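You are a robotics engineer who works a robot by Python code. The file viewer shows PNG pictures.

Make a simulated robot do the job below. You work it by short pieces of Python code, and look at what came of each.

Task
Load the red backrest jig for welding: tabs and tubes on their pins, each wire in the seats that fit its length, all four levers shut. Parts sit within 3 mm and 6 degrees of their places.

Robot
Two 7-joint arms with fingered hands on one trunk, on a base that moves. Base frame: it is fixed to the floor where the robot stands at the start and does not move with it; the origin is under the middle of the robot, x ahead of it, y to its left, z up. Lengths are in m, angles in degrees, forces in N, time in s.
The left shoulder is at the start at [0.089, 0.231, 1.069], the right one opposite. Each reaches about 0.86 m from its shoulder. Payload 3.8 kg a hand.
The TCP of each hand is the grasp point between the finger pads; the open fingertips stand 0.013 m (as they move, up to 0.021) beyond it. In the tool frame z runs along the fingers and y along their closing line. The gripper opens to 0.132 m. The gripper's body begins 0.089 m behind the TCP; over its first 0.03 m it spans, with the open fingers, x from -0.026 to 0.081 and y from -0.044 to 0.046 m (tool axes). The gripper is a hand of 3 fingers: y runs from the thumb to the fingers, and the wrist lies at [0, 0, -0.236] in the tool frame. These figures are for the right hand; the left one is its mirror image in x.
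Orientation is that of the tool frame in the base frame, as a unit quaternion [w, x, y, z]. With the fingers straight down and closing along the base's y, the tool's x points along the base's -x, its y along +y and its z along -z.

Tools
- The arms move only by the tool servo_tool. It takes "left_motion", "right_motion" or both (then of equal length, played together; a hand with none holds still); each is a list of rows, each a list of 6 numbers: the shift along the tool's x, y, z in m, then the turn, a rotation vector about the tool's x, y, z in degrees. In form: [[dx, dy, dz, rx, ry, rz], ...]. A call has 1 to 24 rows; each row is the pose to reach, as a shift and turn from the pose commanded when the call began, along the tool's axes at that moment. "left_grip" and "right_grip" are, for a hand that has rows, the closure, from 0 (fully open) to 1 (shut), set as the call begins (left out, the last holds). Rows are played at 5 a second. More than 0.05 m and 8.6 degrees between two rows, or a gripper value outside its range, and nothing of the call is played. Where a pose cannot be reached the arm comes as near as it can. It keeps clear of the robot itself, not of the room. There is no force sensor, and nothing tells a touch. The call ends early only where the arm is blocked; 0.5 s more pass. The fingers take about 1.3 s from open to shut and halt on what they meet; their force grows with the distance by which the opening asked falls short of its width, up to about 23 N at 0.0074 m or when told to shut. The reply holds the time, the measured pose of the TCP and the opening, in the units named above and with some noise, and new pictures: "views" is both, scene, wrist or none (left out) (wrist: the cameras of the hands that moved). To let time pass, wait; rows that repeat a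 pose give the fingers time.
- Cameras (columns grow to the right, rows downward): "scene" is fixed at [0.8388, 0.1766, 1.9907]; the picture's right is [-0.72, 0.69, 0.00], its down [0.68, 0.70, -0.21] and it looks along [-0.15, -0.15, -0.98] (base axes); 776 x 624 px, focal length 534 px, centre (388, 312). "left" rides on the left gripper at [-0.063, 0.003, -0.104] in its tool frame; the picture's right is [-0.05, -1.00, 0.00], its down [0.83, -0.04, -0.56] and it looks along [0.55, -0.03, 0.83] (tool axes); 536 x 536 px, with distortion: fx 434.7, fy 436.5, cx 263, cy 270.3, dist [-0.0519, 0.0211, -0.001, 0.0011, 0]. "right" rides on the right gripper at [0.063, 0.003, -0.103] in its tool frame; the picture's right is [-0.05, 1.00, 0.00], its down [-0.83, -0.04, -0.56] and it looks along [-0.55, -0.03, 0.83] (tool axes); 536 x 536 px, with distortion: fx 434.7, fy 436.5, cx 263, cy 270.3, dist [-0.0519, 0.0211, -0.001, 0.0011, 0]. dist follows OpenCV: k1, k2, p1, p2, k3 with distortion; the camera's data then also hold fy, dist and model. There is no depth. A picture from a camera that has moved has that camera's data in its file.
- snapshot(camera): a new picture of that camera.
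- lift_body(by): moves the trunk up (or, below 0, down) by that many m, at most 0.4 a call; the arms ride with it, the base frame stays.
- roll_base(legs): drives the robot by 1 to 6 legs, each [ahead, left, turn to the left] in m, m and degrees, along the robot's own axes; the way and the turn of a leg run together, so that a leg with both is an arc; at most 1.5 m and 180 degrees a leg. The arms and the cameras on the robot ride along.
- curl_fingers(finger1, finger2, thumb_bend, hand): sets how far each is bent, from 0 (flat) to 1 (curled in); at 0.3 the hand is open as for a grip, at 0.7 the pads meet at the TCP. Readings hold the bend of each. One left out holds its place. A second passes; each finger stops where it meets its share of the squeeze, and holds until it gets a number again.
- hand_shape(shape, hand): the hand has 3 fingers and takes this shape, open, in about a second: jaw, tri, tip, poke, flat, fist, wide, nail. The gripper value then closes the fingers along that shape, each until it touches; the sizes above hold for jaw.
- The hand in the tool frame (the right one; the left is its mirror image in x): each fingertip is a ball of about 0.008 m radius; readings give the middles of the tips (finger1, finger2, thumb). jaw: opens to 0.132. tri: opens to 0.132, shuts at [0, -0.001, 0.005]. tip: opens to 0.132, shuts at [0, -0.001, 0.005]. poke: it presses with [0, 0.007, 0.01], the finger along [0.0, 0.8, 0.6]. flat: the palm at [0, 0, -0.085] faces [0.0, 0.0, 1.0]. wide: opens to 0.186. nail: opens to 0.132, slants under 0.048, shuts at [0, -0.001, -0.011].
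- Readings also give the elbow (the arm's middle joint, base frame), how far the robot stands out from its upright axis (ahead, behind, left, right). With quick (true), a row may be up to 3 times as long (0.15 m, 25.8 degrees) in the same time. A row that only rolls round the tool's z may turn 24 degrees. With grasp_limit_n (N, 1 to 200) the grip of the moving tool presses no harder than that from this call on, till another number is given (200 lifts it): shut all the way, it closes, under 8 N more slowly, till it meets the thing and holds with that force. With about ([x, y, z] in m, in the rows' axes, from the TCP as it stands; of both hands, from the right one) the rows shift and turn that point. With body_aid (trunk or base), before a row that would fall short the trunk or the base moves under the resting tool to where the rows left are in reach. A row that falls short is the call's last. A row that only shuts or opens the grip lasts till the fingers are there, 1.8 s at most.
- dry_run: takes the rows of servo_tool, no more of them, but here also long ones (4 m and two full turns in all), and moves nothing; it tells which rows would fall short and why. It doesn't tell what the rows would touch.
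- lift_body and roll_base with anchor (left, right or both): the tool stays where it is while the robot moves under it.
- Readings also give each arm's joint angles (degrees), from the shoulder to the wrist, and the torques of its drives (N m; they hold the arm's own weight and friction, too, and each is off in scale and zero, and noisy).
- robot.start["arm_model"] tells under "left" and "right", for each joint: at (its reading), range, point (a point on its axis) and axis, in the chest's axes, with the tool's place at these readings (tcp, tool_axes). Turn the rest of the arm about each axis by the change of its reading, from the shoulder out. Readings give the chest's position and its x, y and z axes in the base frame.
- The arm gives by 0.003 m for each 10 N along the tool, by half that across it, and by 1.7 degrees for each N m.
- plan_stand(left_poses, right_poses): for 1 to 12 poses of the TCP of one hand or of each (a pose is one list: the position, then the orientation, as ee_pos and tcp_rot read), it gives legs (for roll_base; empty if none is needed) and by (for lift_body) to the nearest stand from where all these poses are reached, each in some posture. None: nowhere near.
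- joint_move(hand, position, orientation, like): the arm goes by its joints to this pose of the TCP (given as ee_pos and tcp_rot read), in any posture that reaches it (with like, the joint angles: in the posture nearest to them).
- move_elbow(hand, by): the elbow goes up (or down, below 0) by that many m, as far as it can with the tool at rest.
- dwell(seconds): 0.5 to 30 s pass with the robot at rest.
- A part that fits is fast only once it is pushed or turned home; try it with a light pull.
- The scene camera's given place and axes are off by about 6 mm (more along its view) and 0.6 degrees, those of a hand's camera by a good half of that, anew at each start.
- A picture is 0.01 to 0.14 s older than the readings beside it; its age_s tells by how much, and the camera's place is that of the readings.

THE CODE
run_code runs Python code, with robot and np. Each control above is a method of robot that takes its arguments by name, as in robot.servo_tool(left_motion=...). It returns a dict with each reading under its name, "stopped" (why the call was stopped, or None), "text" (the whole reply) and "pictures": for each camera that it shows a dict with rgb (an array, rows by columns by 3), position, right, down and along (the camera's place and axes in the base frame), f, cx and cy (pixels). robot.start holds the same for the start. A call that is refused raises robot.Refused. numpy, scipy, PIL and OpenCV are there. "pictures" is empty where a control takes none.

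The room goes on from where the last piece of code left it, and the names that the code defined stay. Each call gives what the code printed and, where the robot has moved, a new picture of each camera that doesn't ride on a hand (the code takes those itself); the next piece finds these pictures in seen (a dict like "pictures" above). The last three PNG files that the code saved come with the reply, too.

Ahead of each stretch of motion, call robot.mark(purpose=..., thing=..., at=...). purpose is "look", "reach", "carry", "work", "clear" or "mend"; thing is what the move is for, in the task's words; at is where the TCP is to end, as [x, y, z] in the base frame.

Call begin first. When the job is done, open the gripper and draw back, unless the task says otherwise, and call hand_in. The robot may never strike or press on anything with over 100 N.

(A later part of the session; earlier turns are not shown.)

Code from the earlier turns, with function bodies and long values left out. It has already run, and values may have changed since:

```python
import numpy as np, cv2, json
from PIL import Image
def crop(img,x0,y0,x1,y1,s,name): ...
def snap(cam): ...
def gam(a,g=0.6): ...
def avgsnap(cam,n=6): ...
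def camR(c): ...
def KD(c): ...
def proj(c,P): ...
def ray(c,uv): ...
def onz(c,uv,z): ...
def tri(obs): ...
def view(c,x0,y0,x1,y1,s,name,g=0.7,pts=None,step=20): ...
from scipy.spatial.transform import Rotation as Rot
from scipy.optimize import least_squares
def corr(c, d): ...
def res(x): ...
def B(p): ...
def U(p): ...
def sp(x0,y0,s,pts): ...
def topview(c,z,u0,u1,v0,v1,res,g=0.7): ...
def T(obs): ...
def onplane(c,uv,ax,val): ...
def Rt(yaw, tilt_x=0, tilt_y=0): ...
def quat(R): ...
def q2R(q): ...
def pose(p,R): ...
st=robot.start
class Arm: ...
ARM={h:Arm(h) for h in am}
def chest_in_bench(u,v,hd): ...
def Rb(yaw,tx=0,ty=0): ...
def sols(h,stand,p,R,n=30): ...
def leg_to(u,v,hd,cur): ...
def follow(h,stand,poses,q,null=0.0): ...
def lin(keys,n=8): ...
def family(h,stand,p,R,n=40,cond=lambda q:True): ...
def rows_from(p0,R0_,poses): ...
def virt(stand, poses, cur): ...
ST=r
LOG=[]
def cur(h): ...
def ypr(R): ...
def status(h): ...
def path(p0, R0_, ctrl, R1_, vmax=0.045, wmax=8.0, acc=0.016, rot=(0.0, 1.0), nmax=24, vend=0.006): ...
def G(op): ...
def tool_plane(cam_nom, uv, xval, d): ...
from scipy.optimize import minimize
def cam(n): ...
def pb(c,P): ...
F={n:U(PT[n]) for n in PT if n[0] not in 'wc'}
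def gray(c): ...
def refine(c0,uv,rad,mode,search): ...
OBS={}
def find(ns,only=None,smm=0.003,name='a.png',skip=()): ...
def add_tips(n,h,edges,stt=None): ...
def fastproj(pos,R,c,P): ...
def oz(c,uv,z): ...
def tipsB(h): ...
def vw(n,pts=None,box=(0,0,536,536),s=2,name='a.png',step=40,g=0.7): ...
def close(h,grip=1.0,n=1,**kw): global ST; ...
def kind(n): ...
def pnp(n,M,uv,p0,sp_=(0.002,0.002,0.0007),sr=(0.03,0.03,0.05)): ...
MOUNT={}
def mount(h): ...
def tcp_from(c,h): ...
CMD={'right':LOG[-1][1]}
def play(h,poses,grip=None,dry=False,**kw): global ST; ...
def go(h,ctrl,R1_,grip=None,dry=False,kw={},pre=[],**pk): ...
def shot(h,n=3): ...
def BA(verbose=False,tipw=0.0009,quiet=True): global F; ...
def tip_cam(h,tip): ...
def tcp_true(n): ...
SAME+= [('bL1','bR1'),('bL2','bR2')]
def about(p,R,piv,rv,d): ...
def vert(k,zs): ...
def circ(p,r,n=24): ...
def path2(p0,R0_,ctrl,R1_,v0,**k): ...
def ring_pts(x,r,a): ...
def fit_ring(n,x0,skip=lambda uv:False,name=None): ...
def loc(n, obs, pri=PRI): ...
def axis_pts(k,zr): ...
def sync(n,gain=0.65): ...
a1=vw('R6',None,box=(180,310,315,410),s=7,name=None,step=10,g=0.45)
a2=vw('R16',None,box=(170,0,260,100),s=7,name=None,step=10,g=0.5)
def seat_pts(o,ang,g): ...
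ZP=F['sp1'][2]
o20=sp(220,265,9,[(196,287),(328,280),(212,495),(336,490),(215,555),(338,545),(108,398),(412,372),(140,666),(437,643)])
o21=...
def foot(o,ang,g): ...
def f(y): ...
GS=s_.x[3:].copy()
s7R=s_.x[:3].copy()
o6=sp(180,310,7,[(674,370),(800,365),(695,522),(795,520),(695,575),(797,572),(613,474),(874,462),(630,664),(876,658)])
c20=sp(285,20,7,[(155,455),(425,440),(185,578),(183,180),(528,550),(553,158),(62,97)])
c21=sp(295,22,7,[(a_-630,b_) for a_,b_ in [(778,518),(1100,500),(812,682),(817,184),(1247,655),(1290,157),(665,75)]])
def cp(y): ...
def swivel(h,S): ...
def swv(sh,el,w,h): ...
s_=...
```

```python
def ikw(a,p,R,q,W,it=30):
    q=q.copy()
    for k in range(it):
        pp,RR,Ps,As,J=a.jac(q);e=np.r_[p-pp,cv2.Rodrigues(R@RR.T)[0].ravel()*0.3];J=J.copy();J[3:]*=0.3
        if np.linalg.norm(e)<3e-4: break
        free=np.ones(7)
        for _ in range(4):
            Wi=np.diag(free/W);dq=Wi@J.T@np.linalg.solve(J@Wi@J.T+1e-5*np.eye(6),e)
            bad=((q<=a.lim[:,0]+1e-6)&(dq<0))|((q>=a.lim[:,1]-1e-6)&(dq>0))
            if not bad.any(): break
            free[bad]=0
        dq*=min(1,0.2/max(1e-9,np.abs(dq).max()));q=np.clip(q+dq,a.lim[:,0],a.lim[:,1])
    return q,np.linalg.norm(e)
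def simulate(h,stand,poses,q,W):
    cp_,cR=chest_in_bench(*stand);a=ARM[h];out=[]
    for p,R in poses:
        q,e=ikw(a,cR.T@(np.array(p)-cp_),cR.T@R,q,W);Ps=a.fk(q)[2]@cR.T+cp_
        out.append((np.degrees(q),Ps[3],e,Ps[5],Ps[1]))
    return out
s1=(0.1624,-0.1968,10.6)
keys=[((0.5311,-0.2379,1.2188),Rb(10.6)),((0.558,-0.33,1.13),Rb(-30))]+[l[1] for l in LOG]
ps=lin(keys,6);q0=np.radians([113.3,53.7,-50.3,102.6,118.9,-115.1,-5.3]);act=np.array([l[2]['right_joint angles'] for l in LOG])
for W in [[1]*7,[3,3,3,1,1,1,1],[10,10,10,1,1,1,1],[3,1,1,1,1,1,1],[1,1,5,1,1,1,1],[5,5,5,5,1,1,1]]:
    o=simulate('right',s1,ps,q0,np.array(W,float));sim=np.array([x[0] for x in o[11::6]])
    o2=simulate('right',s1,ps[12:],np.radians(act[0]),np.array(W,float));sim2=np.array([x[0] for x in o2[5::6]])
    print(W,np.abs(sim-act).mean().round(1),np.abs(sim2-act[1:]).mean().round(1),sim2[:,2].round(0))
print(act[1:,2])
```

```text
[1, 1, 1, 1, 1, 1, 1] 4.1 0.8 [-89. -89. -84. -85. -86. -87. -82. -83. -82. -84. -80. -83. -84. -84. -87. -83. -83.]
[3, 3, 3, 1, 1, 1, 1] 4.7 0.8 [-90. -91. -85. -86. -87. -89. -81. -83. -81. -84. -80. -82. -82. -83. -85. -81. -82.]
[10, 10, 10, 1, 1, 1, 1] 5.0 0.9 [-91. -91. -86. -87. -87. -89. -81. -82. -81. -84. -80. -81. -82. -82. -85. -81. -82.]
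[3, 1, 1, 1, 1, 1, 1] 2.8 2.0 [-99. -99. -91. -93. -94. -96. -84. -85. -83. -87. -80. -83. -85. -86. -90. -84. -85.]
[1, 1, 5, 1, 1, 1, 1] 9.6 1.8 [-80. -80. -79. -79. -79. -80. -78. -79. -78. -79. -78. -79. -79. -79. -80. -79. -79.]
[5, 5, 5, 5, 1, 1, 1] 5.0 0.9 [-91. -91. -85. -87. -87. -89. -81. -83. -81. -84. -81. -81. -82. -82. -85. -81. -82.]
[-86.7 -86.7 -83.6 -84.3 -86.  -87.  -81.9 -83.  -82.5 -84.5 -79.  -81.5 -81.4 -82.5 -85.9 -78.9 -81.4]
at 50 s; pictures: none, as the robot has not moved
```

```python
VC=-0.3828
def segd(a,b,c,d):
    ts=np.linspace(0,1,9)[:,None];P=a+(b-a)*ts;e=d-c;t=np.clip((P-c)@e/(e@e),0,1);return np.linalg.norm(P-(c+t[:,None]*e),axis=1).min()
LEV=[]
for uc in (0.630,0.776):
    for m in (1,-1):
        f_=lambda v: v if m==1 else 2*VC-v
        LEV+=[(np.array([uc,f_(-0.157),0.85]),np.array([uc,f_(-0.157),0.90]),0.025),(np.array([uc,f_(-0.157),0.897]),np.array([uc,f_(-0.098),1.062]),0.014),(np.array([uc-.057,f_(-0.113),1.06]),np.array([uc+.057,f_(-0.113),1.06]),0.012),(np.array([uc,f_(-0.115),1.015]),np.array([uc,f_(-0.066),0.998]),0.013)]
LA=np.array([l[0] for l in LEV]);LB=np.array([l[1] for l in LEV]);LR=np.array([l[2] for l in LEV])
def levclear(P,r):
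    e=LB-LA;t=np.clip(((P[:,None]-LA)*e).sum(2)/(e*e).sum(1),0,1);return (np.linalg.norm(P[:,None]-LA-t[...,None]*e,axis=2)-LR-np.reshape(r,(-1,1))).min()
def seg(a,b,n): return a+(b-a)*np.linspace(0,1,n)[:,None]
def handpts(p,R,h):
    sx=-1 if h=='left' else 1
    L=np.array([[0,0,-0.236,.05],[0,0,-0.18,.05],[0,0,-0.125,.05],[0,0.04,-0.08,.028],[0,-0.04,-0.08,.02],[0,0.035,-0.04,.026],[0,-0.035,-0.04,.018],[0,0.015,0,.022],[0,-0.015,0,.012],[sx*0.068,0,-0.112,.024]])
    return p+L[:,:3]@R.T,L[:,3]
ROWU=0.5758+np.arange(8)*(0.8274-0.5758)/7
RV=-0.0175+0.0301*np.arange(11);WL=np.array([247,315,202,360,293,225,338,270,335,335,335])/1000;WROW={3:0,6:1,1:2,4:3,7:4,0:5,5:6,2:7}
ZT=1.118
def trip(a,b):
    # control points from a low pose a to a low pose b over the levers
    a=np.array(a);b=np.array(b);r,j=(a,b) if a[1]>b[1] else (b,a)
    um=0.69
    c=[r,[r[0],r[1],ZT-0.02 if r[1]<0.1 else 1.03],[um,min(r[1]-0.02,0.0),ZT+0.015],[um,-0.2,ZT+0.015],[j[0],j[1],1.04],j]
    return c[1:] if a[1]>b[1] else c[::-1][1:]
def jobs(y0,ys):
    J=[]
    for i,ang in zip((10,9,8),(17.3,0,-17.3)):
        J.append((np.array([0.662,RV[i],0.855]),Rb(y0),np.array([0.702,VC-0.115*np.sign(ang),0.875]),Rb(y0+ang),0.335))
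    for i in range(7,-1,-1):
        J.append((np.array([0.662,RV[i],0.855]),Rb(y0),np.array([ROWU[WROW[i]],VC+0.03,0.882]),Rb(ys),WL[i]))
    return J
def evaluate(stand,q,J,show=False):
    ps=[];prev=None
    for a,Ra,b,Rb_,L in J:
        if prev: ps+=path(prev[0],prev[1],trip(prev[0],a),Ra,rot=(0.1,0.7),acc=0.03)
        ps+=path(a,Ra,trip(a,b),Rb_,rot=(0.4,0.9),acc=0.03);prev=(b,Rb_)
    o=simulate('left',stand,ps,q,np.ones(7));Q=np.array([x[0] for x in o]);lim=np.degrees(ARM['left'].lim)
    cl=[levclear(np.r_[seg(x[4],x[1],5),seg(x[1],x[3],7)],0.056) for x in o]
    Rz=Rot.from_euler('z',stand[2],degrees=True).as_matrix();head=Rz@[0.13,0,1.09]+[stand[0],stand[1],0]
    hd=min(np.linalg.norm(np.r_[seg(x[1],x[3],5),handpts(p,R,'left')[0]]-head,axis=1).min() for x,(p,R) in zip(o,ps))
    r=dict(err=round(max(x[2] for x in o),4),lev=round(min(cl),3),wall=round(0.36-0.058-max(x[1][1] for x in o),3),head=round(hd,3),marg=np.minimum(Q-lim[:,0],lim[:,1]-Q).min(0).round(0).tolist(),jump=np.abs(np.diff(Q,axis=0)).max().round(0))
    if show: return r,o,ps
    return r
import time;t0=time.time()
for stand in [(0.26,-0.28,-15),(0.27,-0.26,-5)]:
  for y0,ys in [(180,90),(180,270),(0,90),(0,-90)]:
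    J=jobs(y0,ys)
    fam=family('left',stand,J[0][0],J[0][1],24,lambda q:q[0]>40)
    for sgn in (-1,1):
        ff=[x for x in fam if np.sign(x[0][5])==sgn]
        if not ff: continue
        q,el=max(ff,key=lambda x:x[1][1]+x[1][2]);print(stand,y0,ys,q.round(0),el.round(2),evaluate(stand,np.radians(q),J[:1]+J[2:4]+J[8:9]))
print(time.time()-t0)
```

```text
(0.26, -0.28, -15) 180 90 [ 122.  121. -147.   92.  102.  -58.  -91.] [0.41 0.25 1.24] {'err': np.float64(0.0003), 'lev': np.float64(0.057), 'wall': np.float64(0.045), 'head': np.float64(0.26), 'marg': [34.0, 17.0, 5.0, 16.0, 41.0, 14.0, 56.0], 'jump': np.float64(10.0)}
(0.26, -0.28, -15) 180 90 [ 112.  119. -140.   92.  -74.   55.   89.] [0.41 0.25 1.25] {'err': np.float64(0.0272), 'lev': np.float64(0.077), 'wall': np.float64(0.047), 'head': np.float64(0.26), 'marg': [0.0, 0.0, 0.0, 17.0, 58.0, 2.0, 0.0], 'jump': np.float64(15.0)}
(0.26, -0.28, -15) 180 270 [ 114.  120. -141.   92.  105.  -56.  -91.] [0.41 0.25 1.25] {'err': np.float64(0.0003), 'lev': np.float64(0.052), 'wall': np.float64(0.047), 'head': np.float64(0.26), 'marg': [38.0, 17.0, 10.0, 16.0, 41.0, 15.0, 82.0], 'jump': np.float64(13.0)}
(0.26, -0.28, -15) 180 270 [166. 100. 147.  89. -48.  39.  76.] [0.47 0.21 1.31] {'err': np.float64(0.0588), 'lev': np.float64(0.052), 'wall': np.float64(0.097), 'head': np.float64(0.173), 'marg': [0.0, 0.0, 0.0, 16.0, 72.0, 22.0, 0.0], 'jump': np.float64(17.0)}
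(0.26, -0.28, -15) 0 90 [166. 100. 147.  89. 132. -39.  76.] [0.47 0.21 1.31] {'err': np.float64(0.4411), 'lev': np.float64(0.068), 'wall': np.float64(0.055), 'head': np.float64(0.29), 'marg': [0.0, 0.0, 0.0, 0.0, 0.0, 63.0, 26.0], 'jump': np.float64(51.0)}
(0.26, -0.28, -15) 0 90 [  92.  117. -123.   93.  -69.   52.  -93.] [0.42 0.24 1.27] {'err': np.float64(0.0003), 'lev': np.float64(0.029), 'wall': np.float64(0.053), 'head': np.float64(0.285), 'marg': [53.0, 19.0, 27.0, 15.0, 70.0, 15.0, 80.0], 'jump': np.float64(15.0)}
(0.26, -0.28, -15) 0 -90 [ 87.  35. 119.  93. -82. -82.  -8.] [ 0.67 -0.01  1.14] {'err': np.float64(0.0586), 'lev': np.float64(0.05), 'wall': np.float64(0.251), 'head': np.float64(0.173), 'marg': [6.0, 0.0, 0.0, 16.0, 28.0, 0.0, 26.0], 'jump': np.float64(41.0)}
(0.26, -0.28, -15) 0 -90 [  84.  117. -116.   93.  -67.   51.  -93.] [0.43 0.24 1.27] {'err': np.float64(0.0003), 'lev': np.float64(0.017), 'wall': np.float64(0.056), 'head': np.float64(0.284), 'marg': [57.0, 19.0, 33.0, 15.0, 69.0, 11.0, 57.0], 'jump': np.float64(10.0)}
(0.27, -0.26, -5) 180 90 [ 115.  101. -144.   93.  111.  -50.  -87.] [0.43 0.27 1.28] {'err': np.float64(0.0002), 'lev': np.float64(0.07), 'wall': np.float64(0.022), 'head': np.float64(0.205), 'marg': [18.0, 13.0, 1.0, 20.0, 26.0, 24.0, 44.0], 'jump': np.float64(10.0)}
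(0.27, -0.26, -5) 180 90 [ 88.  19. 112.  94. 102.  87.  -2.] [ 0.64 -0.01  1.11] {'err': np.float64(0.2304), 'lev': np.float64(0.034), 'wall': np.float64(0.118), 'head': np.float64(0.165), 'marg': [6.0, 0.0, 0.0, 0.0, 64.0, 0.0, 15.0], 'jump': np.float64(27.0)}
(0.27, -0.26, -5) 180 270 [ 112.  102. -139.   93.  110.  -51.  -87.] [0.42 0.27 1.27] {'err': np.float64(0.0003), 'lev': np.float64(0.071), 'wall': np.float64(0.022), 'head': np.float64(0.205), 'marg': [22.0, 14.0, 6.0, 20.0, 16.0, 24.0, 86.0], 'jump': np.float64(11.0)}
(0.27, -0.26, -5) 180 270 [ 118.  101. -147.   93.  -68.   49.   92.] [0.43 0.26 1.28] {'err': np.float64(0.1552), 'lev': np.float64(0.054), 'wall': np.float64(0.021), 'head': np.float64(0.203), 'marg': [5.0, 12.0, 0.0, 21.0, 79.0, 25.0, 0.0], 'jump': np.float64(31.0)}
(0.27, -0.26, -5) 0 90 [ 118.  101. -147.   93.  112.  -49.   92.] [0.43 0.26 1.28] {'err': np.float64(0.2371), 'lev': np.float64(-0.021), 'wall': np.float64(0.021), 'head': np.float64(0.203), 'marg': [5.0, 12.0, 0.0, 0.0, 0.0, 12.0, 0.0], 'jump': np.float64(54.0)}
(0.27, -0.26, -5) 0 90 [ 118.  101. -147.   93.  -68.   49.  -88.] [0.43 0.26 1.28] {'err': np.float64(0.0003), 'lev': np.float64(0.077), 'wall': np.float64(0.021), 'head': np.float64(0.204), 'marg': [17.0, 13.0, 0.0, 20.0, 77.0, 25.0, 85.0], 'jump': np.float64(11.0)}
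(0.27, -0.26, -5) 0 -90 [ 118.  101. -147.   93.  112.  -49.   92.] [0.43 0.26 1.28] {'err': np.float64(0.0002), 'lev': np.float64(0.071), 'wall': np.float64(0.021), 'head': np.float64(0.203), 'marg': [13.0, 12.0, 0.0, 20.0, 17.0, 25.0, 0.0], 'jump': np.float64(11.0)}
(0.27, -0.26, -5) 0 -90 [ 115.  101. -144.   93.  -69.   50.  -87.] [0.43 0.27 1.28] {'err': np.float64(0.0002), 'lev': np.float64(0.07), 'wall': np.float64(0.021), 'head': np.float64(0.205), 'marg': [18.0, 13.0, 1.0, 20.0, 77.0, 24.0, 44.0], 'jump': np.float64(10.0)}
11.992237567901611
at 50 s; pictures: none, as the robot has not moved
```

```python
stand2=(0.258,-0.28,-15)
def xfer(p,R,sa,sb):
    Ra=Rot.from_euler('z',sa[2],degrees=True).as_matrix();Rb_=Rot.from_euler('z',sb[2],degrees=True).as_matrix()
    return Rb_@Ra.T@(np.array(p)-[sa[0],sa[1],0])+[sb[0],sb[1],0],Rb_@Ra.T@R
tm,Rm=MOUNT['right']
def cam_pose(c,look,roll):
    z=np.array(look)-c;z/=np.linalg.norm(z);x=np.cross(z,[0,0,1.]);x/=np.linalg.norm(x);y=np.cross(z,x)
    Rc_=np.c_[x,y,z]@Rot.from_euler('z',roll,degrees=True).as_matrix();R=Rc_@Rm.T;return c-R@tm,R,Rc_
ends=np.array([[ROWU[i],VC+s_*(0.181-i*0.0113),0.877] for i in (0,3,7) for s_ in(-1,1)]+[[0.545,VC,0.87],[0.868,VC,0.87],[0.55,VC-0.165,0.87]])
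qR=np.radians(ST['right_joint angles']);p0,R0_=CMD['right'];out=[]
for c in [(0.36,-0.66,1.10),(0.38,-0.62,1.15),(0.33,-0.72,1.12),(0.40,-0.72,1.2),(0.38,-0.60,1.03),(0.42,-0.60,1.20)]:
  for roll in range(-180,180,30):
    p,R,Rc_=cam_pose(np.array(c),(0.66,-0.42,0.875),roll)
    p1,R1_=xfer(p,R,stand2,s1)
    ps=path(p0,R0_,[p0+[0,0,0.1],(p0+p1)/2+[0,0,0.08],p1],R1_,rot=(0.15,1))
    o=simulate('right',s1,ps,qR,np.ones(7));Q=np.array([x[0] for x in o]);lim=np.degrees(ARM['right'].lim)
    err=max(x[2] for x in o);q=(ends-c)@Rc_;vis=(np.abs(q[:,:2]/q[:,2:]).max(1)<0.55).sum()
    if err<0.002: print(c,roll,len(ps),'tcp',p.round(2),'z',R[:,2].round(2),'vis',vis,'marg',np.minimum(Q-lim[:,0],lim[:,1]-Q).min().round(0),'q',Q[-1].round(0),'elbow',xfer(o[-1][1],R,s1,stand2)[0].round(2),'lev',levclear(*handpts(p,R,'right')).round(2))
```

```text
(0.36, -0.66, 1.1) -150 21 tcp [ 0.44 -0.59  1.04] z [ 0.2   0.51 -0.84] vis 9 marg 2.0 q [  83.  124.  -74.  142.  135.  -55. -101.] elbow [ 0.11 -0.8   1.3 ] lev 0.1
(0.36, -0.66, 1.1) -120 19 tcp [ 0.44 -0.59  1.04] z [ 0.15  0.74 -0.66] vis 9 marg 8.0 q [  72.  122.  -76.  133.  156.  -57. -101.] elbow [ 0.13 -0.8   1.3 ] lev 0.11
(0.36, -0.66, 1.1) -90 18 tcp [ 0.44 -0.59  1.04] z [ 0.21  0.88 -0.42] vis 9 marg 0.0 q [ 109.  122. -122.  128.  164.  -61.  -90.] elbow [ 0.12 -0.81  1.26] lev 0.1
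(0.38, -0.62, 1.15) -150 21 tcp [ 0.45 -0.56  1.07] z [ 0.12  0.43 -0.89] vis 9 marg 2.0 q [ 88. 113. -62. 142. 132. -65. -75.] elbow [ 0.17 -0.82  1.29] lev 0.1
(0.38, -0.62, 1.15) -120 19 tcp [ 0.45 -0.56  1.07] z [ 0.11  0.67 -0.74] vis 9 marg 8.0 q [ 78. 117. -65. 136. 149. -60. -74.] elbow [ 0.15 -0.81  1.3 ] lev 0.1
(0.38, -0.62, 1.15) -90 17 tcp [ 0.45 -0.56  1.07] z [ 0.21  0.83 -0.52] vis 9 marg 0.0 q [ 87. 121. -87. 135. 164. -55. -71.] elbow [ 0.13 -0.81  1.29] lev 0.1
(0.38, -0.62, 1.15) -60 16 tcp [ 0.46 -0.56  1.08] z [ 0.39  0.87 -0.3 ] vis 9 marg 0.0 q [ 123.  131. -131.  136.  164.  -51.  -54.] elbow [ 0.08 -0.8   1.23] lev 0.09
(0.38, -0.62, 1.15) -30 15 tcp [ 0.46 -0.56  1.08] z [ 0.61  0.78 -0.14] vis 9 marg 0.0 q [ 126.  145. -141.  142.  164.  -42.  -35.] elbow [ 0.02 -0.76  1.18] lev 0.09
(0.33, -0.72, 1.12) -150 22 tcp [ 0.41 -0.65  1.06] z [ 0.18  0.54 -0.82] vis 9 marg 9.0 q [  87.  133.  -80.  135.  143.  -67. -120.] elbow [ 0.07 -0.77  1.3 ] lev 0.14
(0.33, -0.72, 1.12) -120 20 tcp [ 0.41 -0.65  1.06] z [ 0.12  0.76 -0.64] vis 9 marg 5.0 q [  75.  128.  -81.  125.  159.  -72. -113.] elbow [ 0.1  -0.79  1.31] lev 0.14
(0.33, -0.72, 1.12) -90 18 tcp [ 0.41 -0.64  1.06] z [ 0.17  0.9  -0.4 ] vis 9 marg 0.0 q [ 110.  127. -120.  119.  163.  -78.  -93.] elbow [ 0.09 -0.8   1.26] lev 0.13
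(0.33, -0.72, 1.12) -60 17 tcp [ 0.41 -0.64  1.06] z [ 0.32  0.94 -0.16] vis 9 marg 0.0 q [ 135.  139. -144.  116.  164.  -80.  -66.] elbow [ 0.06 -0.79  1.18] lev 0.12
(0.4, -0.72, 1.2) -180 25 tcp [ 0.46 -0.65  1.12] z [ 0.19  0.22 -0.96] vis 9 marg 11.0 q [  97.  118.  -63.  133.  128.  -81. -116.] elbow [ 0.14 -0.81  1.3 ] lev 0.09
(0.4, -0.72, 1.2) -150 22 tcp [ 0.46 -0.65  1.12] z [ 0.01  0.44 -0.9 ] vis 9 marg 22.0 q [  87.  113.  -59.  122.  140.  -86. -101.] elbow [ 0.17 -0.82  1.29] lev 0.1
(0.4, -0.72, 1.2) -120 20 tcp [ 0.46 -0.65  1.12] z [-0.06  0.67 -0.74] vis 9 marg 11.0 q [ 77. 112. -59. 113. 153. -87. -88.] elbow [ 0.17 -0.82  1.29] lev 0.1
(0.4, -0.72, 1.2) -90 18 tcp [ 0.46 -0.65  1.12] z [ 0.    0.85 -0.53] vis 9 marg 0.0 q [ 98. 114. -91. 111. 164. -85. -75.] elbow [ 0.16 -0.82  1.28] lev 0.1
(0.4, -0.72, 1.2) -30 16 tcp [ 0.46 -0.65  1.13] z [ 0.41  0.9  -0.15] vis 9 marg 0.0 q [ 145.  139. -139.  118.  164.  -72.  -23.] elbow [ 0.07 -0.79  1.17] lev 0.09
(0.38, -0.6, 1.03) -120 19 tcp [ 0.47 -0.54  0.98] z [ 0.28  0.75 -0.6 ] vis 9 marg 4.0 q [  62.  111.  -76.  140.  152.  -32. -103.] elbow [ 0.17 -0.82  1.27] lev 0.08
(0.38, -0.6, 1.03) -90 18 tcp [ 0.47 -0.54  0.98] z [ 0.33  0.87 -0.35] vis 8 marg 1.0 q [-13.  95.  -4. 131. 162. -40. -92.] elbow [ 0.14 -0.83  1.19] lev 0.09
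(0.38, -0.6, 1.03) -60 17 tcp [ 0.47 -0.54  0.98] z [ 0.47  0.88 -0.1 ] vis 9 marg 0.0 q [-19.  75.  -1. 129. 160. -44. -71.] elbow [ 0.08 -0.81  1.1 ] lev 0.09
(0.38, -0.6, 1.03) -30 17 tcp [ 0.47 -0.54  0.98] z [0.66 0.75 0.09] vis 9 marg 0.0 q [-25.  59.   1. 131. 159. -40. -52.] elbow [ 0.03 -0.75  1.03] lev 0.1
(0.38, -0.6, 1.03) 0 17 tcp [ 0.47 -0.54  0.98] z [0.83 0.53 0.15] vis 8 marg 0.0 q [-32.  45.   0. 137. 156. -29. -32.] elbow [-0.02 -0.69  1.  ] lev 0.11
(0.42, -0.6, 1.2) -180 24 tcp [ 0.48 -0.55  1.11] z [ 0.12  0.09 -0.99] vis 9 marg 5.0 q [104.  91. -58. 139. 120. -87. -70.] elbow [ 0.29 -0.82  1.3 ] lev 0.1
(0.42, -0.6, 1.2) -150 21 tcp [ 0.48 -0.55  1.11] z [ 0.    0.35 -0.94] vis 9 marg 12.0 q [ 94.  96. -56. 132. 131. -82. -60.] elbow [ 0.26 -0.83  1.28] lev 0.09
(0.42, -0.6, 1.2) -120 18 tcp [ 0.48 -0.55  1.11] z [-0.   0.6 -0.8] vis 9 marg 16.0 q [ 83. 103. -55. 128. 144. -73. -52.] elbow [ 0.22 -0.83  1.28] lev 0.1
(0.42, -0.6, 1.2) -90 16 tcp [ 0.48 -0.55  1.11] z [ 0.12  0.78 -0.61] vis 9 marg 5.0 q [ 74. 112. -59. 130. 159. -60. -49.] elbow [ 0.17 -0.82  1.29] lev 0.1
(0.42, -0.6, 1.2) -60 15 tcp [ 0.49 -0.55  1.11] z [ 0.33  0.85 -0.42] vis 9 marg 0.0 q [ 114.  122. -109.  136.  164.  -50.  -36.] elbow [ 0.12 -0.81  1.26] lev 0.1
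(0.42, -0.6, 1.2) -30 15 tcp [ 0.49 -0.55  1.11] z [ 0.57  0.77 -0.28] vis 9 marg 0.0 q [ 137.  139. -133.  144.  149.  -40.   -2.] elbow [ 0.06 -0.79  1.18] lev 0.09
at 50 s; pictures: none, as the robot has not moved
```

```python
pO,RO,_=cam_pose(np.array((0.385,-0.68,1.16)),(0.66,-0.42,0.875),-150)
print('observer',pO,[ (pO+RO@t).round(3) for t in ([0,0.082,0.005],[0,-0.083,0.005])])
p1,R1_=xfer(pO,RO,stand2,s1);p,R=CMD['right'];print(p1)
args=([p+[0,0,0.10],(p+p1)/2+[0,0,0.07],p1],R1_);pk=dict(pre=[(p,R)],vmax=0.045,acc=0.012,rot=(0.1,1.0),wmax=8.3)
print(go('right',*args,dry=True,**pk))
ps=path(p,R,*args,vmax=0.045,acc=0.012,rot=(0.1,1.0),wmax=8.3);print(len(ps),min(levclear(*handpts(a_,b_,'right')) for a_,b_ in ps))
o=simulate('right',s1,ps,qR,np.ones(7));print(o[-1][0].round(0),min(levclear(np.r_[seg(x[4],x[1],5),seg(x[1],x[3],7)],0.056) for x in o))
```

```text
observer [ 0.4522 -0.6128  1.0835] [array([ 0.418, -0.543,  1.111]), array([ 0.488, -0.678,  1.047])]
[ 0.4814 -0.413   1.0835]
22 rows
every row is in reach
right fingertips at the last pose, as now bent (base frame): [[0.548, -0.307, 1.08], [0.56, -0.287, 1.087], [0.571, -0.305, 1.077]]
21 0.14730318893254185
[ 85. 117. -62. 132. 138. -73. -96.] 0.1070414567448541
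at 50 s; pictures: scene
```

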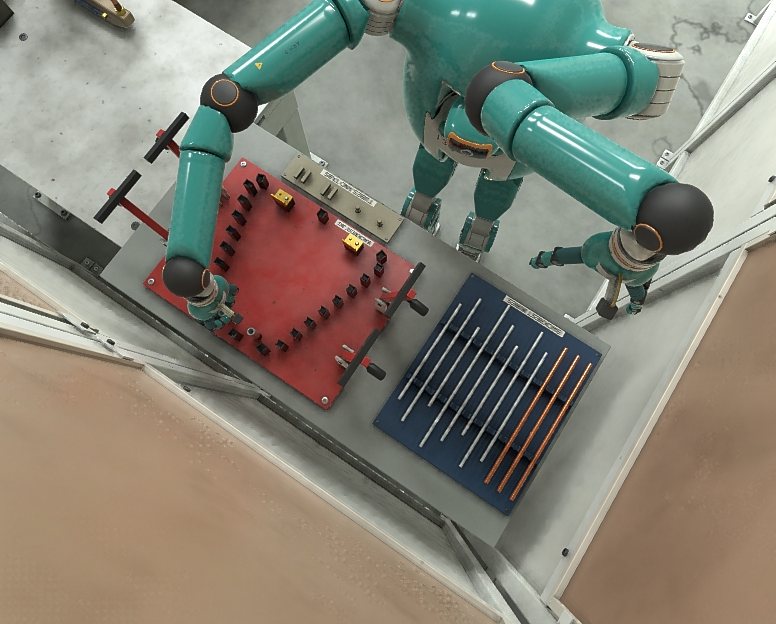

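```python
robot.mark(purpose='clear',thing='second tube',at=[float(x) for x in B(p1)])
go('right',*args,grip=0.0,**pk)
n=shot('right');vw(n,np.array(list(F.values())))
m=shot('scene');vw(m,box=(135,150,440,420),s=4,name='b.png',step=20)
```

```text
right t 56.4 tcp [ 0.4858 -0.415   1.083 ] rpy [ 23.35 -15.36  46.58] open 0.1312 elbow [ 0.295 -0.727  1.294] q [81.4, 116.0, -59.1, 131.6, 137.8, -72.4, -95.9] stopped None trunk 0.013
  miss mm [ 4.4 -2.  -0.5] 22 rows
R22 tcp by camera [ 0.4845 -0.4148  1.0838] [ 23.4  -15.33  46.54] - cmd [ 3.1 -1.8  0.3]
at 56 s; pictures: scene, a.png, b.png
```

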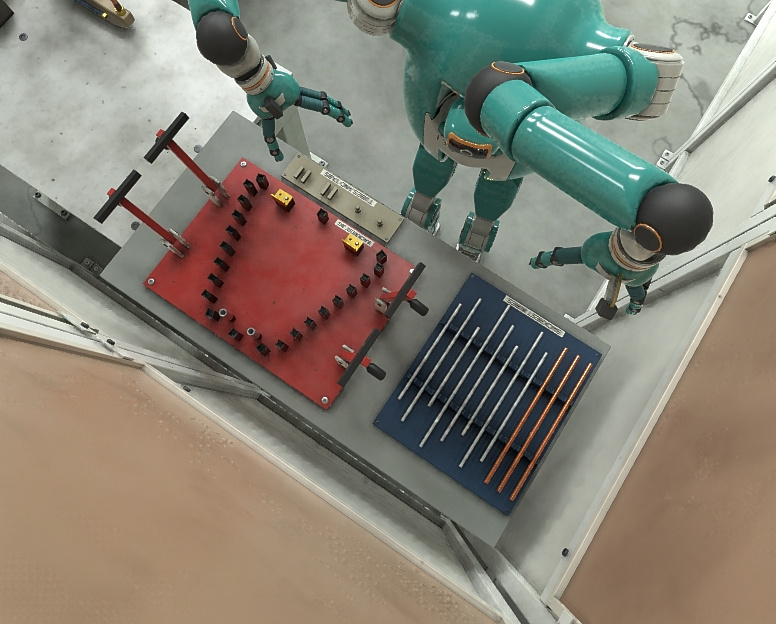

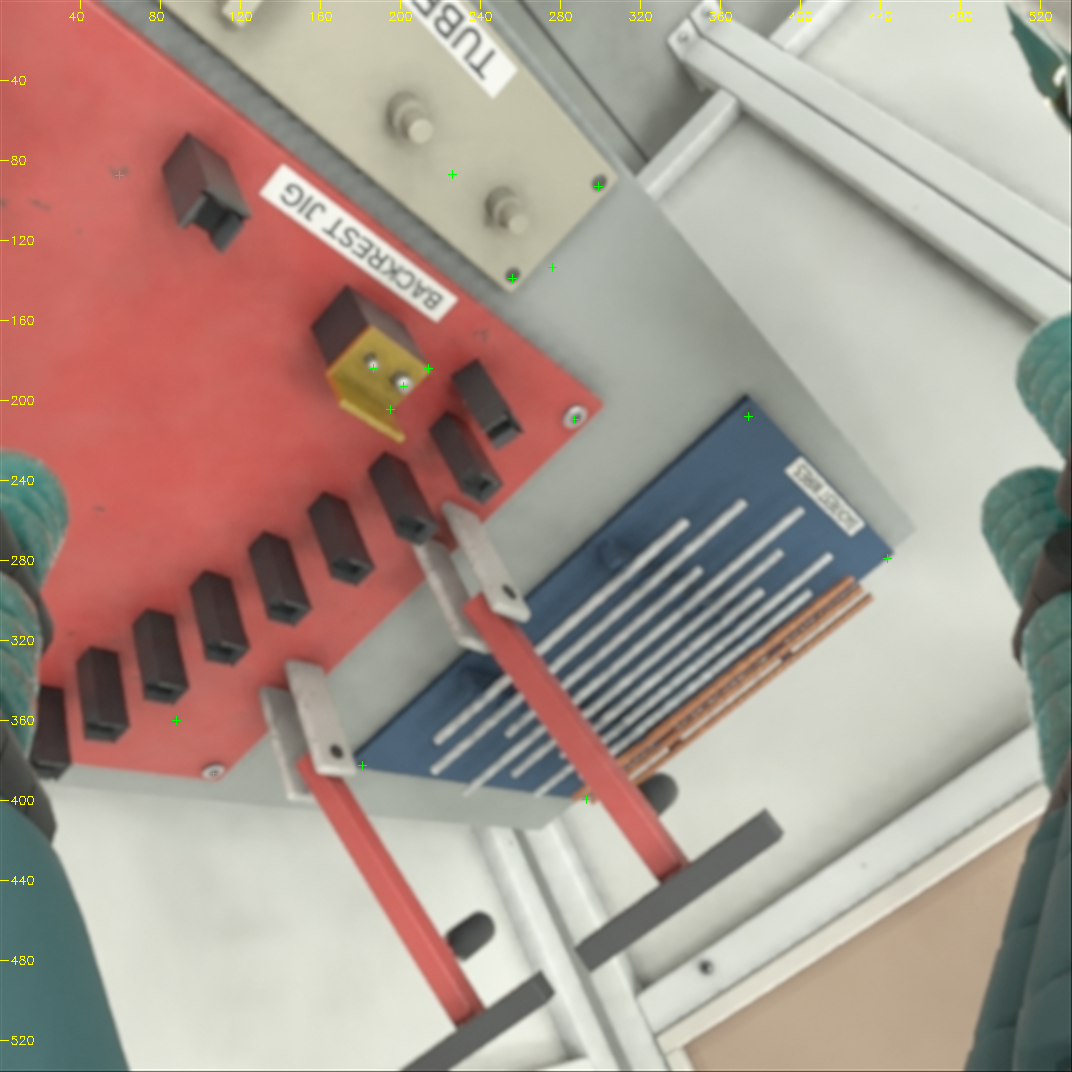

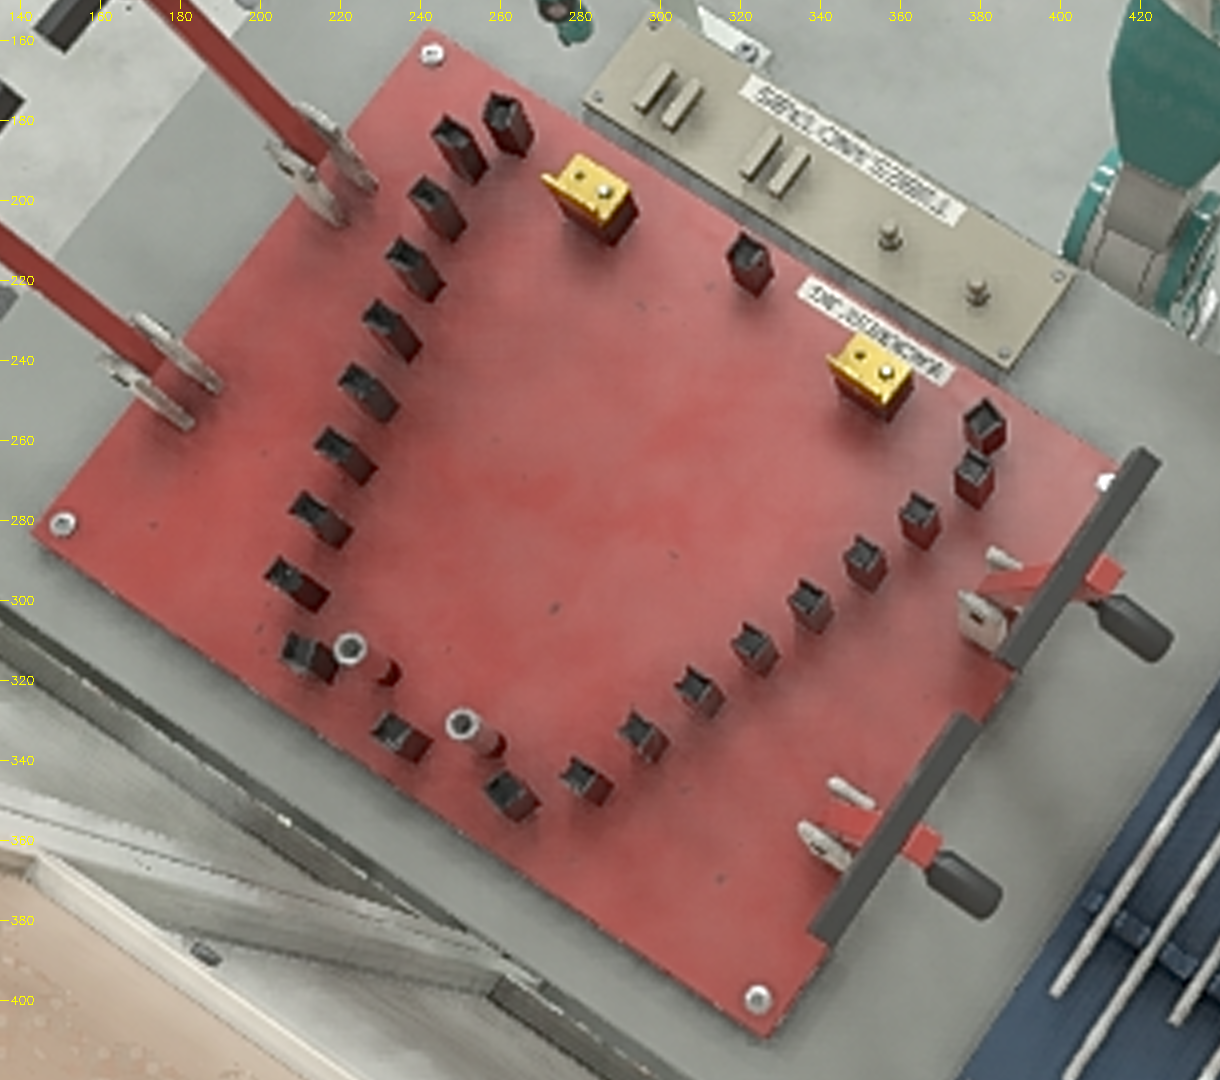

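```python
def handpts(p,R,h):
    sx=-1 if h=='left' else 1
    L=np.array([[0,0,-0.236,.046],[0,0,-0.19,.043],[0,0,-0.15,.043],[0,0.005,-0.115,.042],[0.012,0.04,-0.085,.016],[-0.012,0.04,-0.085,.016],[0,-0.04,-0.085,.016],[0.012,0.046,-0.04,.014],[-0.012,0.046,-0.04,.014],[0,-0.044,-0.045,.014],[0,0.015,0,.02],[0,-0.015,0,.01],[sx*0.068,0,-0.112,.022],[sx*0.05,0,-0.15,.012]])
    return p+L[:,:3]@R.T,L[:,3]
OFF=0.029
def trip(a,b):
    a=np.array(a);b=np.array(b);fw=a[1]>b[1];r,j=(a,b) if fw else (b,a)
    um=max(0.70,min(j[0],0.75))
    if r[1]>0.14: c=[r,r+[0,0,0.10],[0.70,0.06,ZT+0.01],[um,-0.27,ZT+0.02]]
    else: c=[r,r+[0,0,0.05],[r[0],max(r[1],0.012)+0.012,1.0],[0.70,0.02,ZT+0.012],[um,-0.28,ZT+0.02]]
    c+=[[j[0],j[1],1.06],j]
    return c[1:] if fw else c[::-1][1:]
def jobs():
    J=[]
    for i,ang in zip((10,9,8),(17.3,0,-17.3)):
        J.append((np.array([0.662,RV[i],0.856]),Rb(180),np.array([0.70,VC-0.115*np.sign(ang),0.89]),Rb(180+ang),0.335,0))
    for i in range(8):
        off=0 if WROW[i]==7 else OFF
        J.append((np.array([0.662+off,RV[i],0.856]),Rb(180),np.array([ROWU[WROW[i]],VC+off,0.90]),Rb(270),WL[i],off))
    return J
PK=dict(vmax=0.048,acc=0.02,vend=0.004,wmax=8.4)
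def evaluate(stand,q,J):
    prev=None;Rz=Rot.from_euler('z',stand[2],degrees=True).as_matrix();head=Rz@[0.13,0,1.09]+[stand[0],stand[1],0];lim=np.degrees(ARM['left'].lim)
    for a,Ra,b,Rb_,L,off in J:
        p1=path(prev[0],prev[1],trip(prev[0],a+[0,0,0.02]),Ra,rot=(0.2,0.75),**PK) if prev else []
        p2=path(a,Ra,trip(a,b),Rb_,rot=(0.28,0.8),**PK);prev=(b,Rb_);ps=p1+p2
        o=simulate('left',stand,ps,q,np.ones(7));Q=np.array([x[0] for x in o]);q=np.radians(Q[-1])
        cl=min(levclear(np.r_[seg(x[4],x[1],5),seg(x[1],x[3],7)],0.056) for x in o)
        hc=min(levclear(*handpts(p,R,'left')) for p,R in lin(ps,2))
        W=np.concatenate([seg(p+R@[-off-L/2,0,0.005],p+R@[-off+L/2,0,0.005],19) for p,R in lin(p2,3)])
        print(len(p1),len(p2),'err',round(max(x[2] for x in o),4),'arm',round(cl,3),'hand',round(hc,3),'wire',round(levclear(W,0.004),3),'w-head',np.linalg.norm(W-head,axis=1).min().round(3),'w-obs',np.linalg.norm(W-[0.488,-0.678,1.047],axis=1).min().round(2),np.linalg.norm(W-[0.418,-0.543,1.11],axis=1).min().round(2),'wall',round(0.36-0.058-max(x[1][1] for x in o),3),'marg',np.minimum(Q-lim[:,0],lim[:,1]-Q).min(0).round(0),Q[len(p1)].round(0))
J=jobs()
fam=family('left',stand2,J[0][0],J[0][1],60,lambda q:q[0]>20 and q[5]<0 and q[2]<0)
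for q,el in fam: print(q.round(0),el.round(2))
q,el=min(fam,key=lambda x:abs(x[0][2]+135));evaluate(stand2,np.radians(q),J)
```

```text
[ 123.  121. -147.   91.  103.  -58.  -91.] [0.41 0.25 1.24]
[ 122.  121. -147.   91.  103.  -58.  -91.] [0.41 0.25 1.24]
[ 120.  121. -145.   91.  104.  -57.  -91.] [0.41 0.25 1.25]
[ 105.  118. -134.   92.  108.  -54.  -92.] [0.42 0.25 1.26]
[  78.  116. -111.   93.  114.  -50.  -94.] [0.43 0.24 1.27]
[  66.  116. -101.   93.  116.  -49.  -94.] [0.43 0.24 1.28]
0 25 err 0.0001 arm 0.1 hand 0.043 wire 0.047 w-head 0.156 w-obs 0.16 0.14 wall 0.049 marg [43. 20. 15. 29. 44. 17. 81.] [ 106.  120. -132.   93.  106.  -57.  -91.]
25 23 err 0.0003 arm 0.102 hand 0.041 wire 0.048 w-head 0.149 w-obs 0.31 0.22 wall 0.05 marg [43. 20. 18. 29. 44. 17. 87.] [ 105.  120. -129.   99.  103.  -57.  -85.]
22 21 err 0.0003 arm 0.058 hand 0.042 wire 0.047 w-head 0.181 w-obs 0.45 0.34 wall 0.05 marg [44. 21. 20. 29. 44. 17. 94.] [ 104.  120. -127.  104.  100.  -57.  -78.]
19 22 err 0.0003 arm 0.039 hand 0.014 wire 0.044 w-head 0.241 w-obs 0.32 0.31 wall 0.08 marg [41. 38. 35. 19. 42. 19. 95.] [  99.   94. -112.  123.   89.  -58.  -29.]
22 22 err 0.0002 arm 0.064 hand 0.034 wire 0.042 w-head 0.183 w-obs 0.22 0.23 wall 0.079 marg [38. 38. 34. 20. 41. 19. 73.] [  98.   98. -113.  122.   90.  -58.  -35.]
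22 23 err 0.0002 arm 0.081 hand 0.04 wire 0.044 w-head 0.287 w-obs 0.38 0.35 wall 0.064 marg [38. 32. 31. 16. 41. 19. 74.] [  99.  106. -116.  126.   88.  -57.  -38.]
22 23 err 0.0002 arm 0.097 hand 0.04 wire 0.042 w-head 0.162 w-obs 0.16 0.19 wall 0.066 marg [36. 33. 31. 24. 40. 19. 58.] [  99.  105. -116.  118.   93.  -57.  -47.]
22 23 err 0.0002 arm 0.12 hand 0.041 wire 0.043 w-head 0.2 w-obs 0.25 0.26 wall 0.061 marg [35. 30. 28. 25. 40. 18. 59.] [ 100.  108. -119.  115.   94.  -57.  -53.]
22 23 err 0.0002 arm 0.101 hand 0.04 wire 0.042 w-head 0.256 w-obs 0.35 0.33 wall 0.058 marg [39. 28. 26. 29. 41. 18. 81.] [ 101.  111. -121.  112.   96.  -57.  -60.]
23 23 err 0.0002 arm 0.11 hand 0.041 wire 0.031 w-head 0.182 w-obs 0.19 0.22 wall 0.057 marg [38. 27. 25. 29. 41. 17. 65.] [ 101.  112. -122.  108.   99.  -56.  -66.]
23 23 err 0.0002 arm 0.114 hand 0.041 wire 0.044 w-head 0.228 w-obs 0.29 0.29 wall 0.055 marg [37. 26. 22. 30. 41. 17. 66.] [ 103.  114. -125.  104.  101.  -56.  -73.]
at 56 s; pictures: none, as the robot has not moved
```

```python
qL=np.radians(ST['left_joint angles'])
def sweep(stand,qa,qb,n=21):
    cp_,cR=chest_in_bench(*stand);a=ARM['left'];P=[];H=[];E=[]
    for t in np.linspace(0,1,n):
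        p,R,Ps,_=a.fk(qa+(qb-qa)*t);p=cR@p+cp_;R=cR@R;Ps=Ps@cR.T+cp_
        hp=np.r_[handpts(p,R,'left')[0],[p+R@[0,0.075,0],p+R@[0,-0.075,0]]];P.append(p);H.append(np.r_[hp,seg(Ps[3],Ps[5],5),seg(Ps[1],Ps[3],5)]);E.append(Ps[3])
    P=np.array(P);H=np.concatenate(H);d=P[-1]-P[0];t=np.clip((P-P[0])@d/(d@d),0,1)
    return dict(dev=np.linalg.norm(P-P[0]-t[:,None]*d,axis=1).max().round(2),zmin=H[:,2].min().round(2),zmax=H[:,2].max().round(2),vmax=H[:,1].max().round(2),umax=H[:,0].max().round(2),lev=levclear(H,0.05).round(3)),P,np.array(E)
for stand,tp in [(stand2,(0.66,0.15,1.12)),(stand2,(0.66,0.05,1.18)),(stand2,(0.66,0.22,1.0)),(stand2,(0.72,-0.1,1.2)),(s1,(0.55,0.1,1.15))]:
    fam=family('left',stand,tp,Rb(180),30,lambda q:q[0]>20 and q[5]<0 and q[2]<0)
    for q,el in fam[::max(1,len(fam)//3)]:
        r_,P,E=sweep(stand,qL,np.radians(q));print(stand,tp,q.round(0),el.round(2),r_,P[10].round(2),E[10].round(2))
```

```text
(0.258, -0.28, -15) (0.66, 0.15, 1.12) [ 151.  126. -115.  109.  102. -114.  -62.] [0.41 0.25 1.23] {'dev': np.float64(0.6), 'zmin': np.float64(1.12), 'zmax': np.float64(1.82), 'vmax': np.float64(0.25), 'umax': np.float64(0.78), 'lev': np.float64(0.116)} [0.5  0.06 1.76] [0.54 0.01 1.45]
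(0.258, -0.28, -15) (0.66, 0.15, 1.12) [ 142.  125. -108.  109.  104. -111.  -62.] [0.4  0.25 1.24] {'dev': np.float64(0.58), 'zmin': np.float64(1.12), 'zmax': np.float64(1.82), 'vmax': np.float64(0.25), 'umax': np.float64(0.79), 'lev': np.float64(0.116)} [0.53 0.05 1.75] [0.56 0.01 1.44]
(0.258, -0.28, -15) (0.66, 0.15, 1.12) [ 115.  124.  -88.  109.  109. -105.  -64.] [0.39 0.25 1.27] {'dev': np.float64(0.53), 'zmin': np.float64(1.12), 'zmax': np.float64(1.78), 'vmax': np.float64(0.25), 'umax': np.float64(0.82), 'lev': np.float64(0.116)} [0.62 0.07 1.71] [0.6  0.01 1.39]
(0.258, -0.28, -15) (0.66, 0.15, 1.12) [ 101.  125.  -76.  109.  112. -101.  -66.] [0.38 0.24 1.29] {'dev': np.float64(0.5), 'zmin': np.float64(1.12), 'zmax': np.float64(1.76), 'vmax': np.float64(0.24), 'umax': np.float64(0.83), 'lev': np.float64(0.116)} [0.67 0.09 1.69] [0.62 0.02 1.36]
(0.258, -0.28, -15) (0.66, 0.05, 1.18) [ 161.  112. -120.  112.  115. -112.  -44.] [0.45 0.23 1.29] {'dev': np.float64(0.61), 'zmin': np.float64(1.18), 'zmax': np.float64(1.84), 'vmax': np.float64(0.23), 'umax': np.float64(0.78), 'lev': np.float64(0.078)} [ 0.45 -0.03  1.78] [ 0.53 -0.03  1.47]
(0.258, -0.28, -15) (0.66, 0.05, 1.18) [ 150.  112. -109.  112.  116. -112.  -44.] [0.45 0.23 1.29] {'dev': np.float64(0.59), 'zmin': np.float64(1.18), 'zmax': np.float64(1.83), 'vmax': np.float64(0.23), 'umax': np.float64(0.78), 'lev': np.float64(0.078)} [ 0.5  -0.02  1.77] [ 0.55 -0.03  1.45]
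(0.258, -0.28, -15) (0.66, 0.05, 1.18) [ 150.  112. -108.  112.  116. -112.  -44.] [0.45 0.23 1.29] {'dev': np.float64(0.59), 'zmin': np.float64(1.18), 'zmax': np.float64(1.83), 'vmax': np.float64(0.23), 'umax': np.float64(0.78), 'lev': np.float64(0.078)} [ 0.5  -0.02  1.77] [ 0.55 -0.03  1.45]
(0.258, -0.28, -15) (0.66, 0.05, 1.18) [ 141.  112. -100.  112.  116. -112.  -44.] [0.45 0.23 1.29] {'dev': np.float64(0.57), 'zmin': np.float64(1.18), 'zmax': np.float64(1.82), 'vmax': np.float64(0.23), 'umax': np.float64(0.78), 'lev': np.float64(0.078)} [ 0.53 -0.01  1.76] [ 0.57 -0.03  1.44]
(0.258, -0.28, -15) (0.66, 0.05, 1.18) [ 35. 133. -11. 108. 134. -92. -59.] [0.39 0.18 1.39] {'dev': np.float64(0.4), 'zmin': np.float64(1.17), 'zmax': np.float64(1.6), 'vmax': np.float64(0.3), 'umax': np.float64(0.87), 'lev': np.float64(0.078)} [0.78 0.24 1.51] [0.64 0.09 1.22]
(0.258, -0.28, -15) (0.66, 0.22, 1.0) [ 160.  141. -133.  105.   82. -109.  -78.] [0.38 0.25 1.14] {'dev': np.float64(0.65), 'zmin': np.float64(1.0), 'zmax': np.float64(1.82), 'vmax': np.float64(0.35), 'umax': np.float64(0.78), 'lev': np.float64(0.116)} [0.45 0.13 1.76] [0.52 0.05 1.45]
(0.258, -0.28, -15) (0.66, 0.22, 1.0) [ 144.  135. -127.  105.   89.  -99.  -77.] [0.37 0.26 1.19] {'dev': np.float64(0.62), 'zmin': np.float64(1.0), 'zmax': np.float64(1.83), 'vmax': np.float64(0.32), 'umax': np.float64(0.83), 'lev': np.float64(0.116)} [0.51 0.08 1.77] [0.55 0.03 1.43]
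(0.258, -0.28, -15) (0.66, 0.22, 1.0) [ 132.  132. -121.  106.   94.  -93.  -77.] [0.36 0.26 1.22] {'dev': np.float64(0.59), 'zmin': np.float64(1.0), 'zmax': np.float64(1.83), 'vmax': np.float64(0.31), 'umax': np.float64(0.86), 'lev': np.float64(0.116)} [0.55 0.06 1.77] [0.57 0.03 1.42]
(0.258, -0.28, -15) (0.66, 0.22, 1.0) [ 69. 128. -78. 107. 114. -72. -82.] [0.37 0.23 1.32] {'dev': np.float64(0.5), 'zmin': np.float64(1.0), 'zmax': np.float64(1.72), 'vmax': np.float64(0.3), 'umax': np.float64(0.92), 'lev': np.float64(0.107)} [0.76 0.09 1.66] [0.64 0.04 1.29]
(0.258, -0.28, -15) (0.66, 0.22, 1.0) [ 48. 131. -64. 106. 121. -65. -86.] [0.38 0.21 1.35] {'dev': np.float64(0.48), 'zmin': np.float64(1.0), 'zmax': np.float64(1.67), 'vmax': np.float64(0.3), 'umax': np.float64(0.92), 'lev': np.float64(0.092)} [0.81 0.12 1.61] [0.65 0.06 1.25]
(0.258, -0.28, -15) (0.72, -0.1, 1.2) [ 106.   81.  -56.  101.  115. -115.  -24.] [0.59 0.13 1.3 ] {'dev': np.float64(0.42), 'zmin': np.float64(1.19), 'zmax': np.float64(1.73), 'vmax': np.float64(0.13), 'umax': np.float64(0.83), 'lev': np.float64(0.078)} [ 0.73 -0.07  1.65] [ 0.63 -0.1   1.36]
(0.258, -0.28, -15) (0.72, -0.1, 1.2) [ 106.   81.  -56.  101.  115. -115.  -24.] [0.59 0.13 1.3 ] {'dev': np.float64(0.42), 'zmin': np.float64(1.19), 'zmax': np.float64(1.73), 'vmax': np.float64(0.13), 'umax': np.float64(0.83), 'lev': np.float64(0.078)} [ 0.73 -0.07  1.65] [ 0.63 -0.1   1.36]
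(0.258, -0.28, -15) (0.72, -0.1, 1.2) [ 117.   84.  -72.  101.  118. -109.  -27.] [0.57 0.14 1.33] {'dev': np.float64(0.47), 'zmin': np.float64(1.19), 'zmax': np.float64(1.78), 'vmax': np.float64(0.14), 'umax': np.float64(0.82), 'lev': np.float64(0.078)} [ 0.68 -0.09  1.71] [ 0.61 -0.09  1.39]
(0.1624, -0.1968, 10.6) (0.55, 0.1, 1.15) [  96.   66.  -48.  100.  105. -115.  -40.] [0.36 0.29 1.25] {'dev': np.float64(0.37), 'zmin': np.float64(1.15), 'zmax': np.float64(1.68), 'vmax': np.float64(0.32), 'umax': np.float64(0.66), 'lev': np.float64(0.104)} [0.56 0.19 1.6 ] [0.44 0.1  1.33]
(0.1624, -0.1968, 10.6) (0.55, 0.1, 1.15) [ 110.   72.  -69.  100.  113. -104.  -44.] [0.33 0.29 1.31] {'dev': np.float64(0.45), 'zmin': np.float64(1.15), 'zmax': np.float64(1.76), 'vmax': np.float64(0.31), 'umax': np.float64(0.65), 'lev': np.float64(0.104)} [0.51 0.13 1.69] [0.42 0.1  1.37]
(0.1624, -0.1968, 10.6) (0.55, 0.1, 1.15) [128.  73. -94. 100. 120. -93. -49.] [0.31 0.27 1.36] {'dev': np.float64(0.53), 'zmin': np.float64(1.15), 'zmax': np.float64(1.82), 'vmax': np.float64(0.3), 'umax': np.float64(0.64), 'lev': np.float64(0.104)} [0.44 0.03 1.76] [0.4  0.08 1.41]
at 56 s; pictures: none, as the robot has not moved
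```

```python
tp=(0.655,0.255,0.97)
fam=family('left',stand2,tp,Rb(180),40,lambda q:q[0]>20 and q[5]<0 and q[2]<0)
for q,el in fam[::3]: print(q.round(0),el.round(2))
q,el=min(fam,key=lambda x:abs(x[0][2]+112));qE=np.radians(q);print('end',q.round(0))
def costm(qm,show=False):
    qm=np.radians(qm);c=0;info=[]
    for a_,b_ in ((qL,qm),(qm,qE)):
        r_,P,E=sweep2(stand2,a_,b_);info.append(r_)
        c+=np.linalg.norm(np.diff(P,axis=0),axis=1).sum()+0.1*np.abs(b_-a_).max()
        c+=20*(max(0,r_['dev']-0.15)+max(0,0.06-r_['lev'])+max(0,r_['vmax']-0.275)+max(0,r_['umax']-0.9)+max(0,min(P[0,2],P[-1,2])-0.02-P[:,2].min())+max(0,0.94-r_['zmin']))
    lim=ARM['left'].lim;c+=5*np.maximum(0,np.maximum(lim[:,0]+0.1-qm,qm-lim[:,1]+0.1)).sum()
    if show: print([{k:round(float(v),3) for k,v in r_.items()} for r_ in info])
    return c
def sweep2(stand,qa,qb,n=9):
    cp_,cR=chest_in_bench(*stand);a=ARM['left'];P=[];H=[];E=[]
    for t in np.linspace(0,1,n):
        p,R,Ps,_=a.fk(qa+(qb-qa)*t);p=cR@p+cp_;R=cR@R;Ps=Ps@cR.T+cp_
        hp=np.r_[handpts(p,R,'left')[0][:4],[p+R@[0,0.04,0],p+R@[0,-0.04,0],p+R@[-0.04,0,-0.11]]];P.append(p);H.append(np.r_[hp,seg(Ps[3],Ps[5],5),seg(Ps[1],Ps[3],5)]);E.append(Ps[3])
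    P=np.array(P);H=np.concatenate(H);d=P[-1]-P[0];t=np.clip((P-P[0])@d/(d@d),0,1)
    return dict(dev=np.linalg.norm(P-P[0]-t[:,None]*d,axis=1).max(),zmin=H[:,2].min(),zmax=H[:,2].max(),vmax=H[:,1].max(),umax=H[:,0].max(),lev=levclear(H,0.055)),P,np.array(E)
best=[]
for x0 in [[60,50,0,100,0,-100,-30],[70,30,20,100,-20,-110,0],[50,70,-20,100,30,-100,-50]]:
    s_=minimize(costm,x0,method='Powell',options=dict(maxfev=900,xtol=0.5,ftol=1e-3));best.append(s_);print(round(s_.fun,3),s_.x.round(0));costm(s_.x,True)
```

```text
[ 116.  131. -117.  101.   98.  -82.  -84.] [0.36 0.26 1.24]
[ 37. 130. -64. 102. 127. -57. -95.] [0.4  0.21 1.35]
end [ 116.  131. -117.  101.   98.  -82.  -84.]
2.12 [  99.   54.    1.   99.   17. -109.  -50.]
[{'dev': 0.11, 'zmin': 1.187, 'zmax': 1.597, 'vmax': 0.08, 'umax': 0.866, 'lev': 0.111}, {'dev': 0.114, 'zmin': 0.97, 'zmax': 1.546, 'vmax': 0.295, 'umax': 0.9, 'lev': 0.134}]
2.179 [ 104.   34.   20.  102.   -9. -109.  -44.]
[{'dev': 0.094, 'zmin': 1.189, 'zmax': 1.576, 'vmax': 0.044, 'umax': 0.852, 'lev': 0.111}, {'dev': 0.127, 'zmin': 0.97, 'zmax': 1.61, 'vmax': 0.295, 'umax': 0.9, 'lev': 0.112}]
2.314 [  97.   95.  -21.  109.   35. -109. -121.]
[{'dev': 0.15, 'zmin': 1.187, 'zmax': 1.636, 'vmax': 0.222, 'umax': 0.809, 'lev': 0.111}, {'dev': 0.099, 'zmin': 0.97, 'zmax': 1.55, 'vmax': 0.299, 'umax': 0.835, 'lev': 0.19}]
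at 56 s; pictures: none, as the robot has not moved
```

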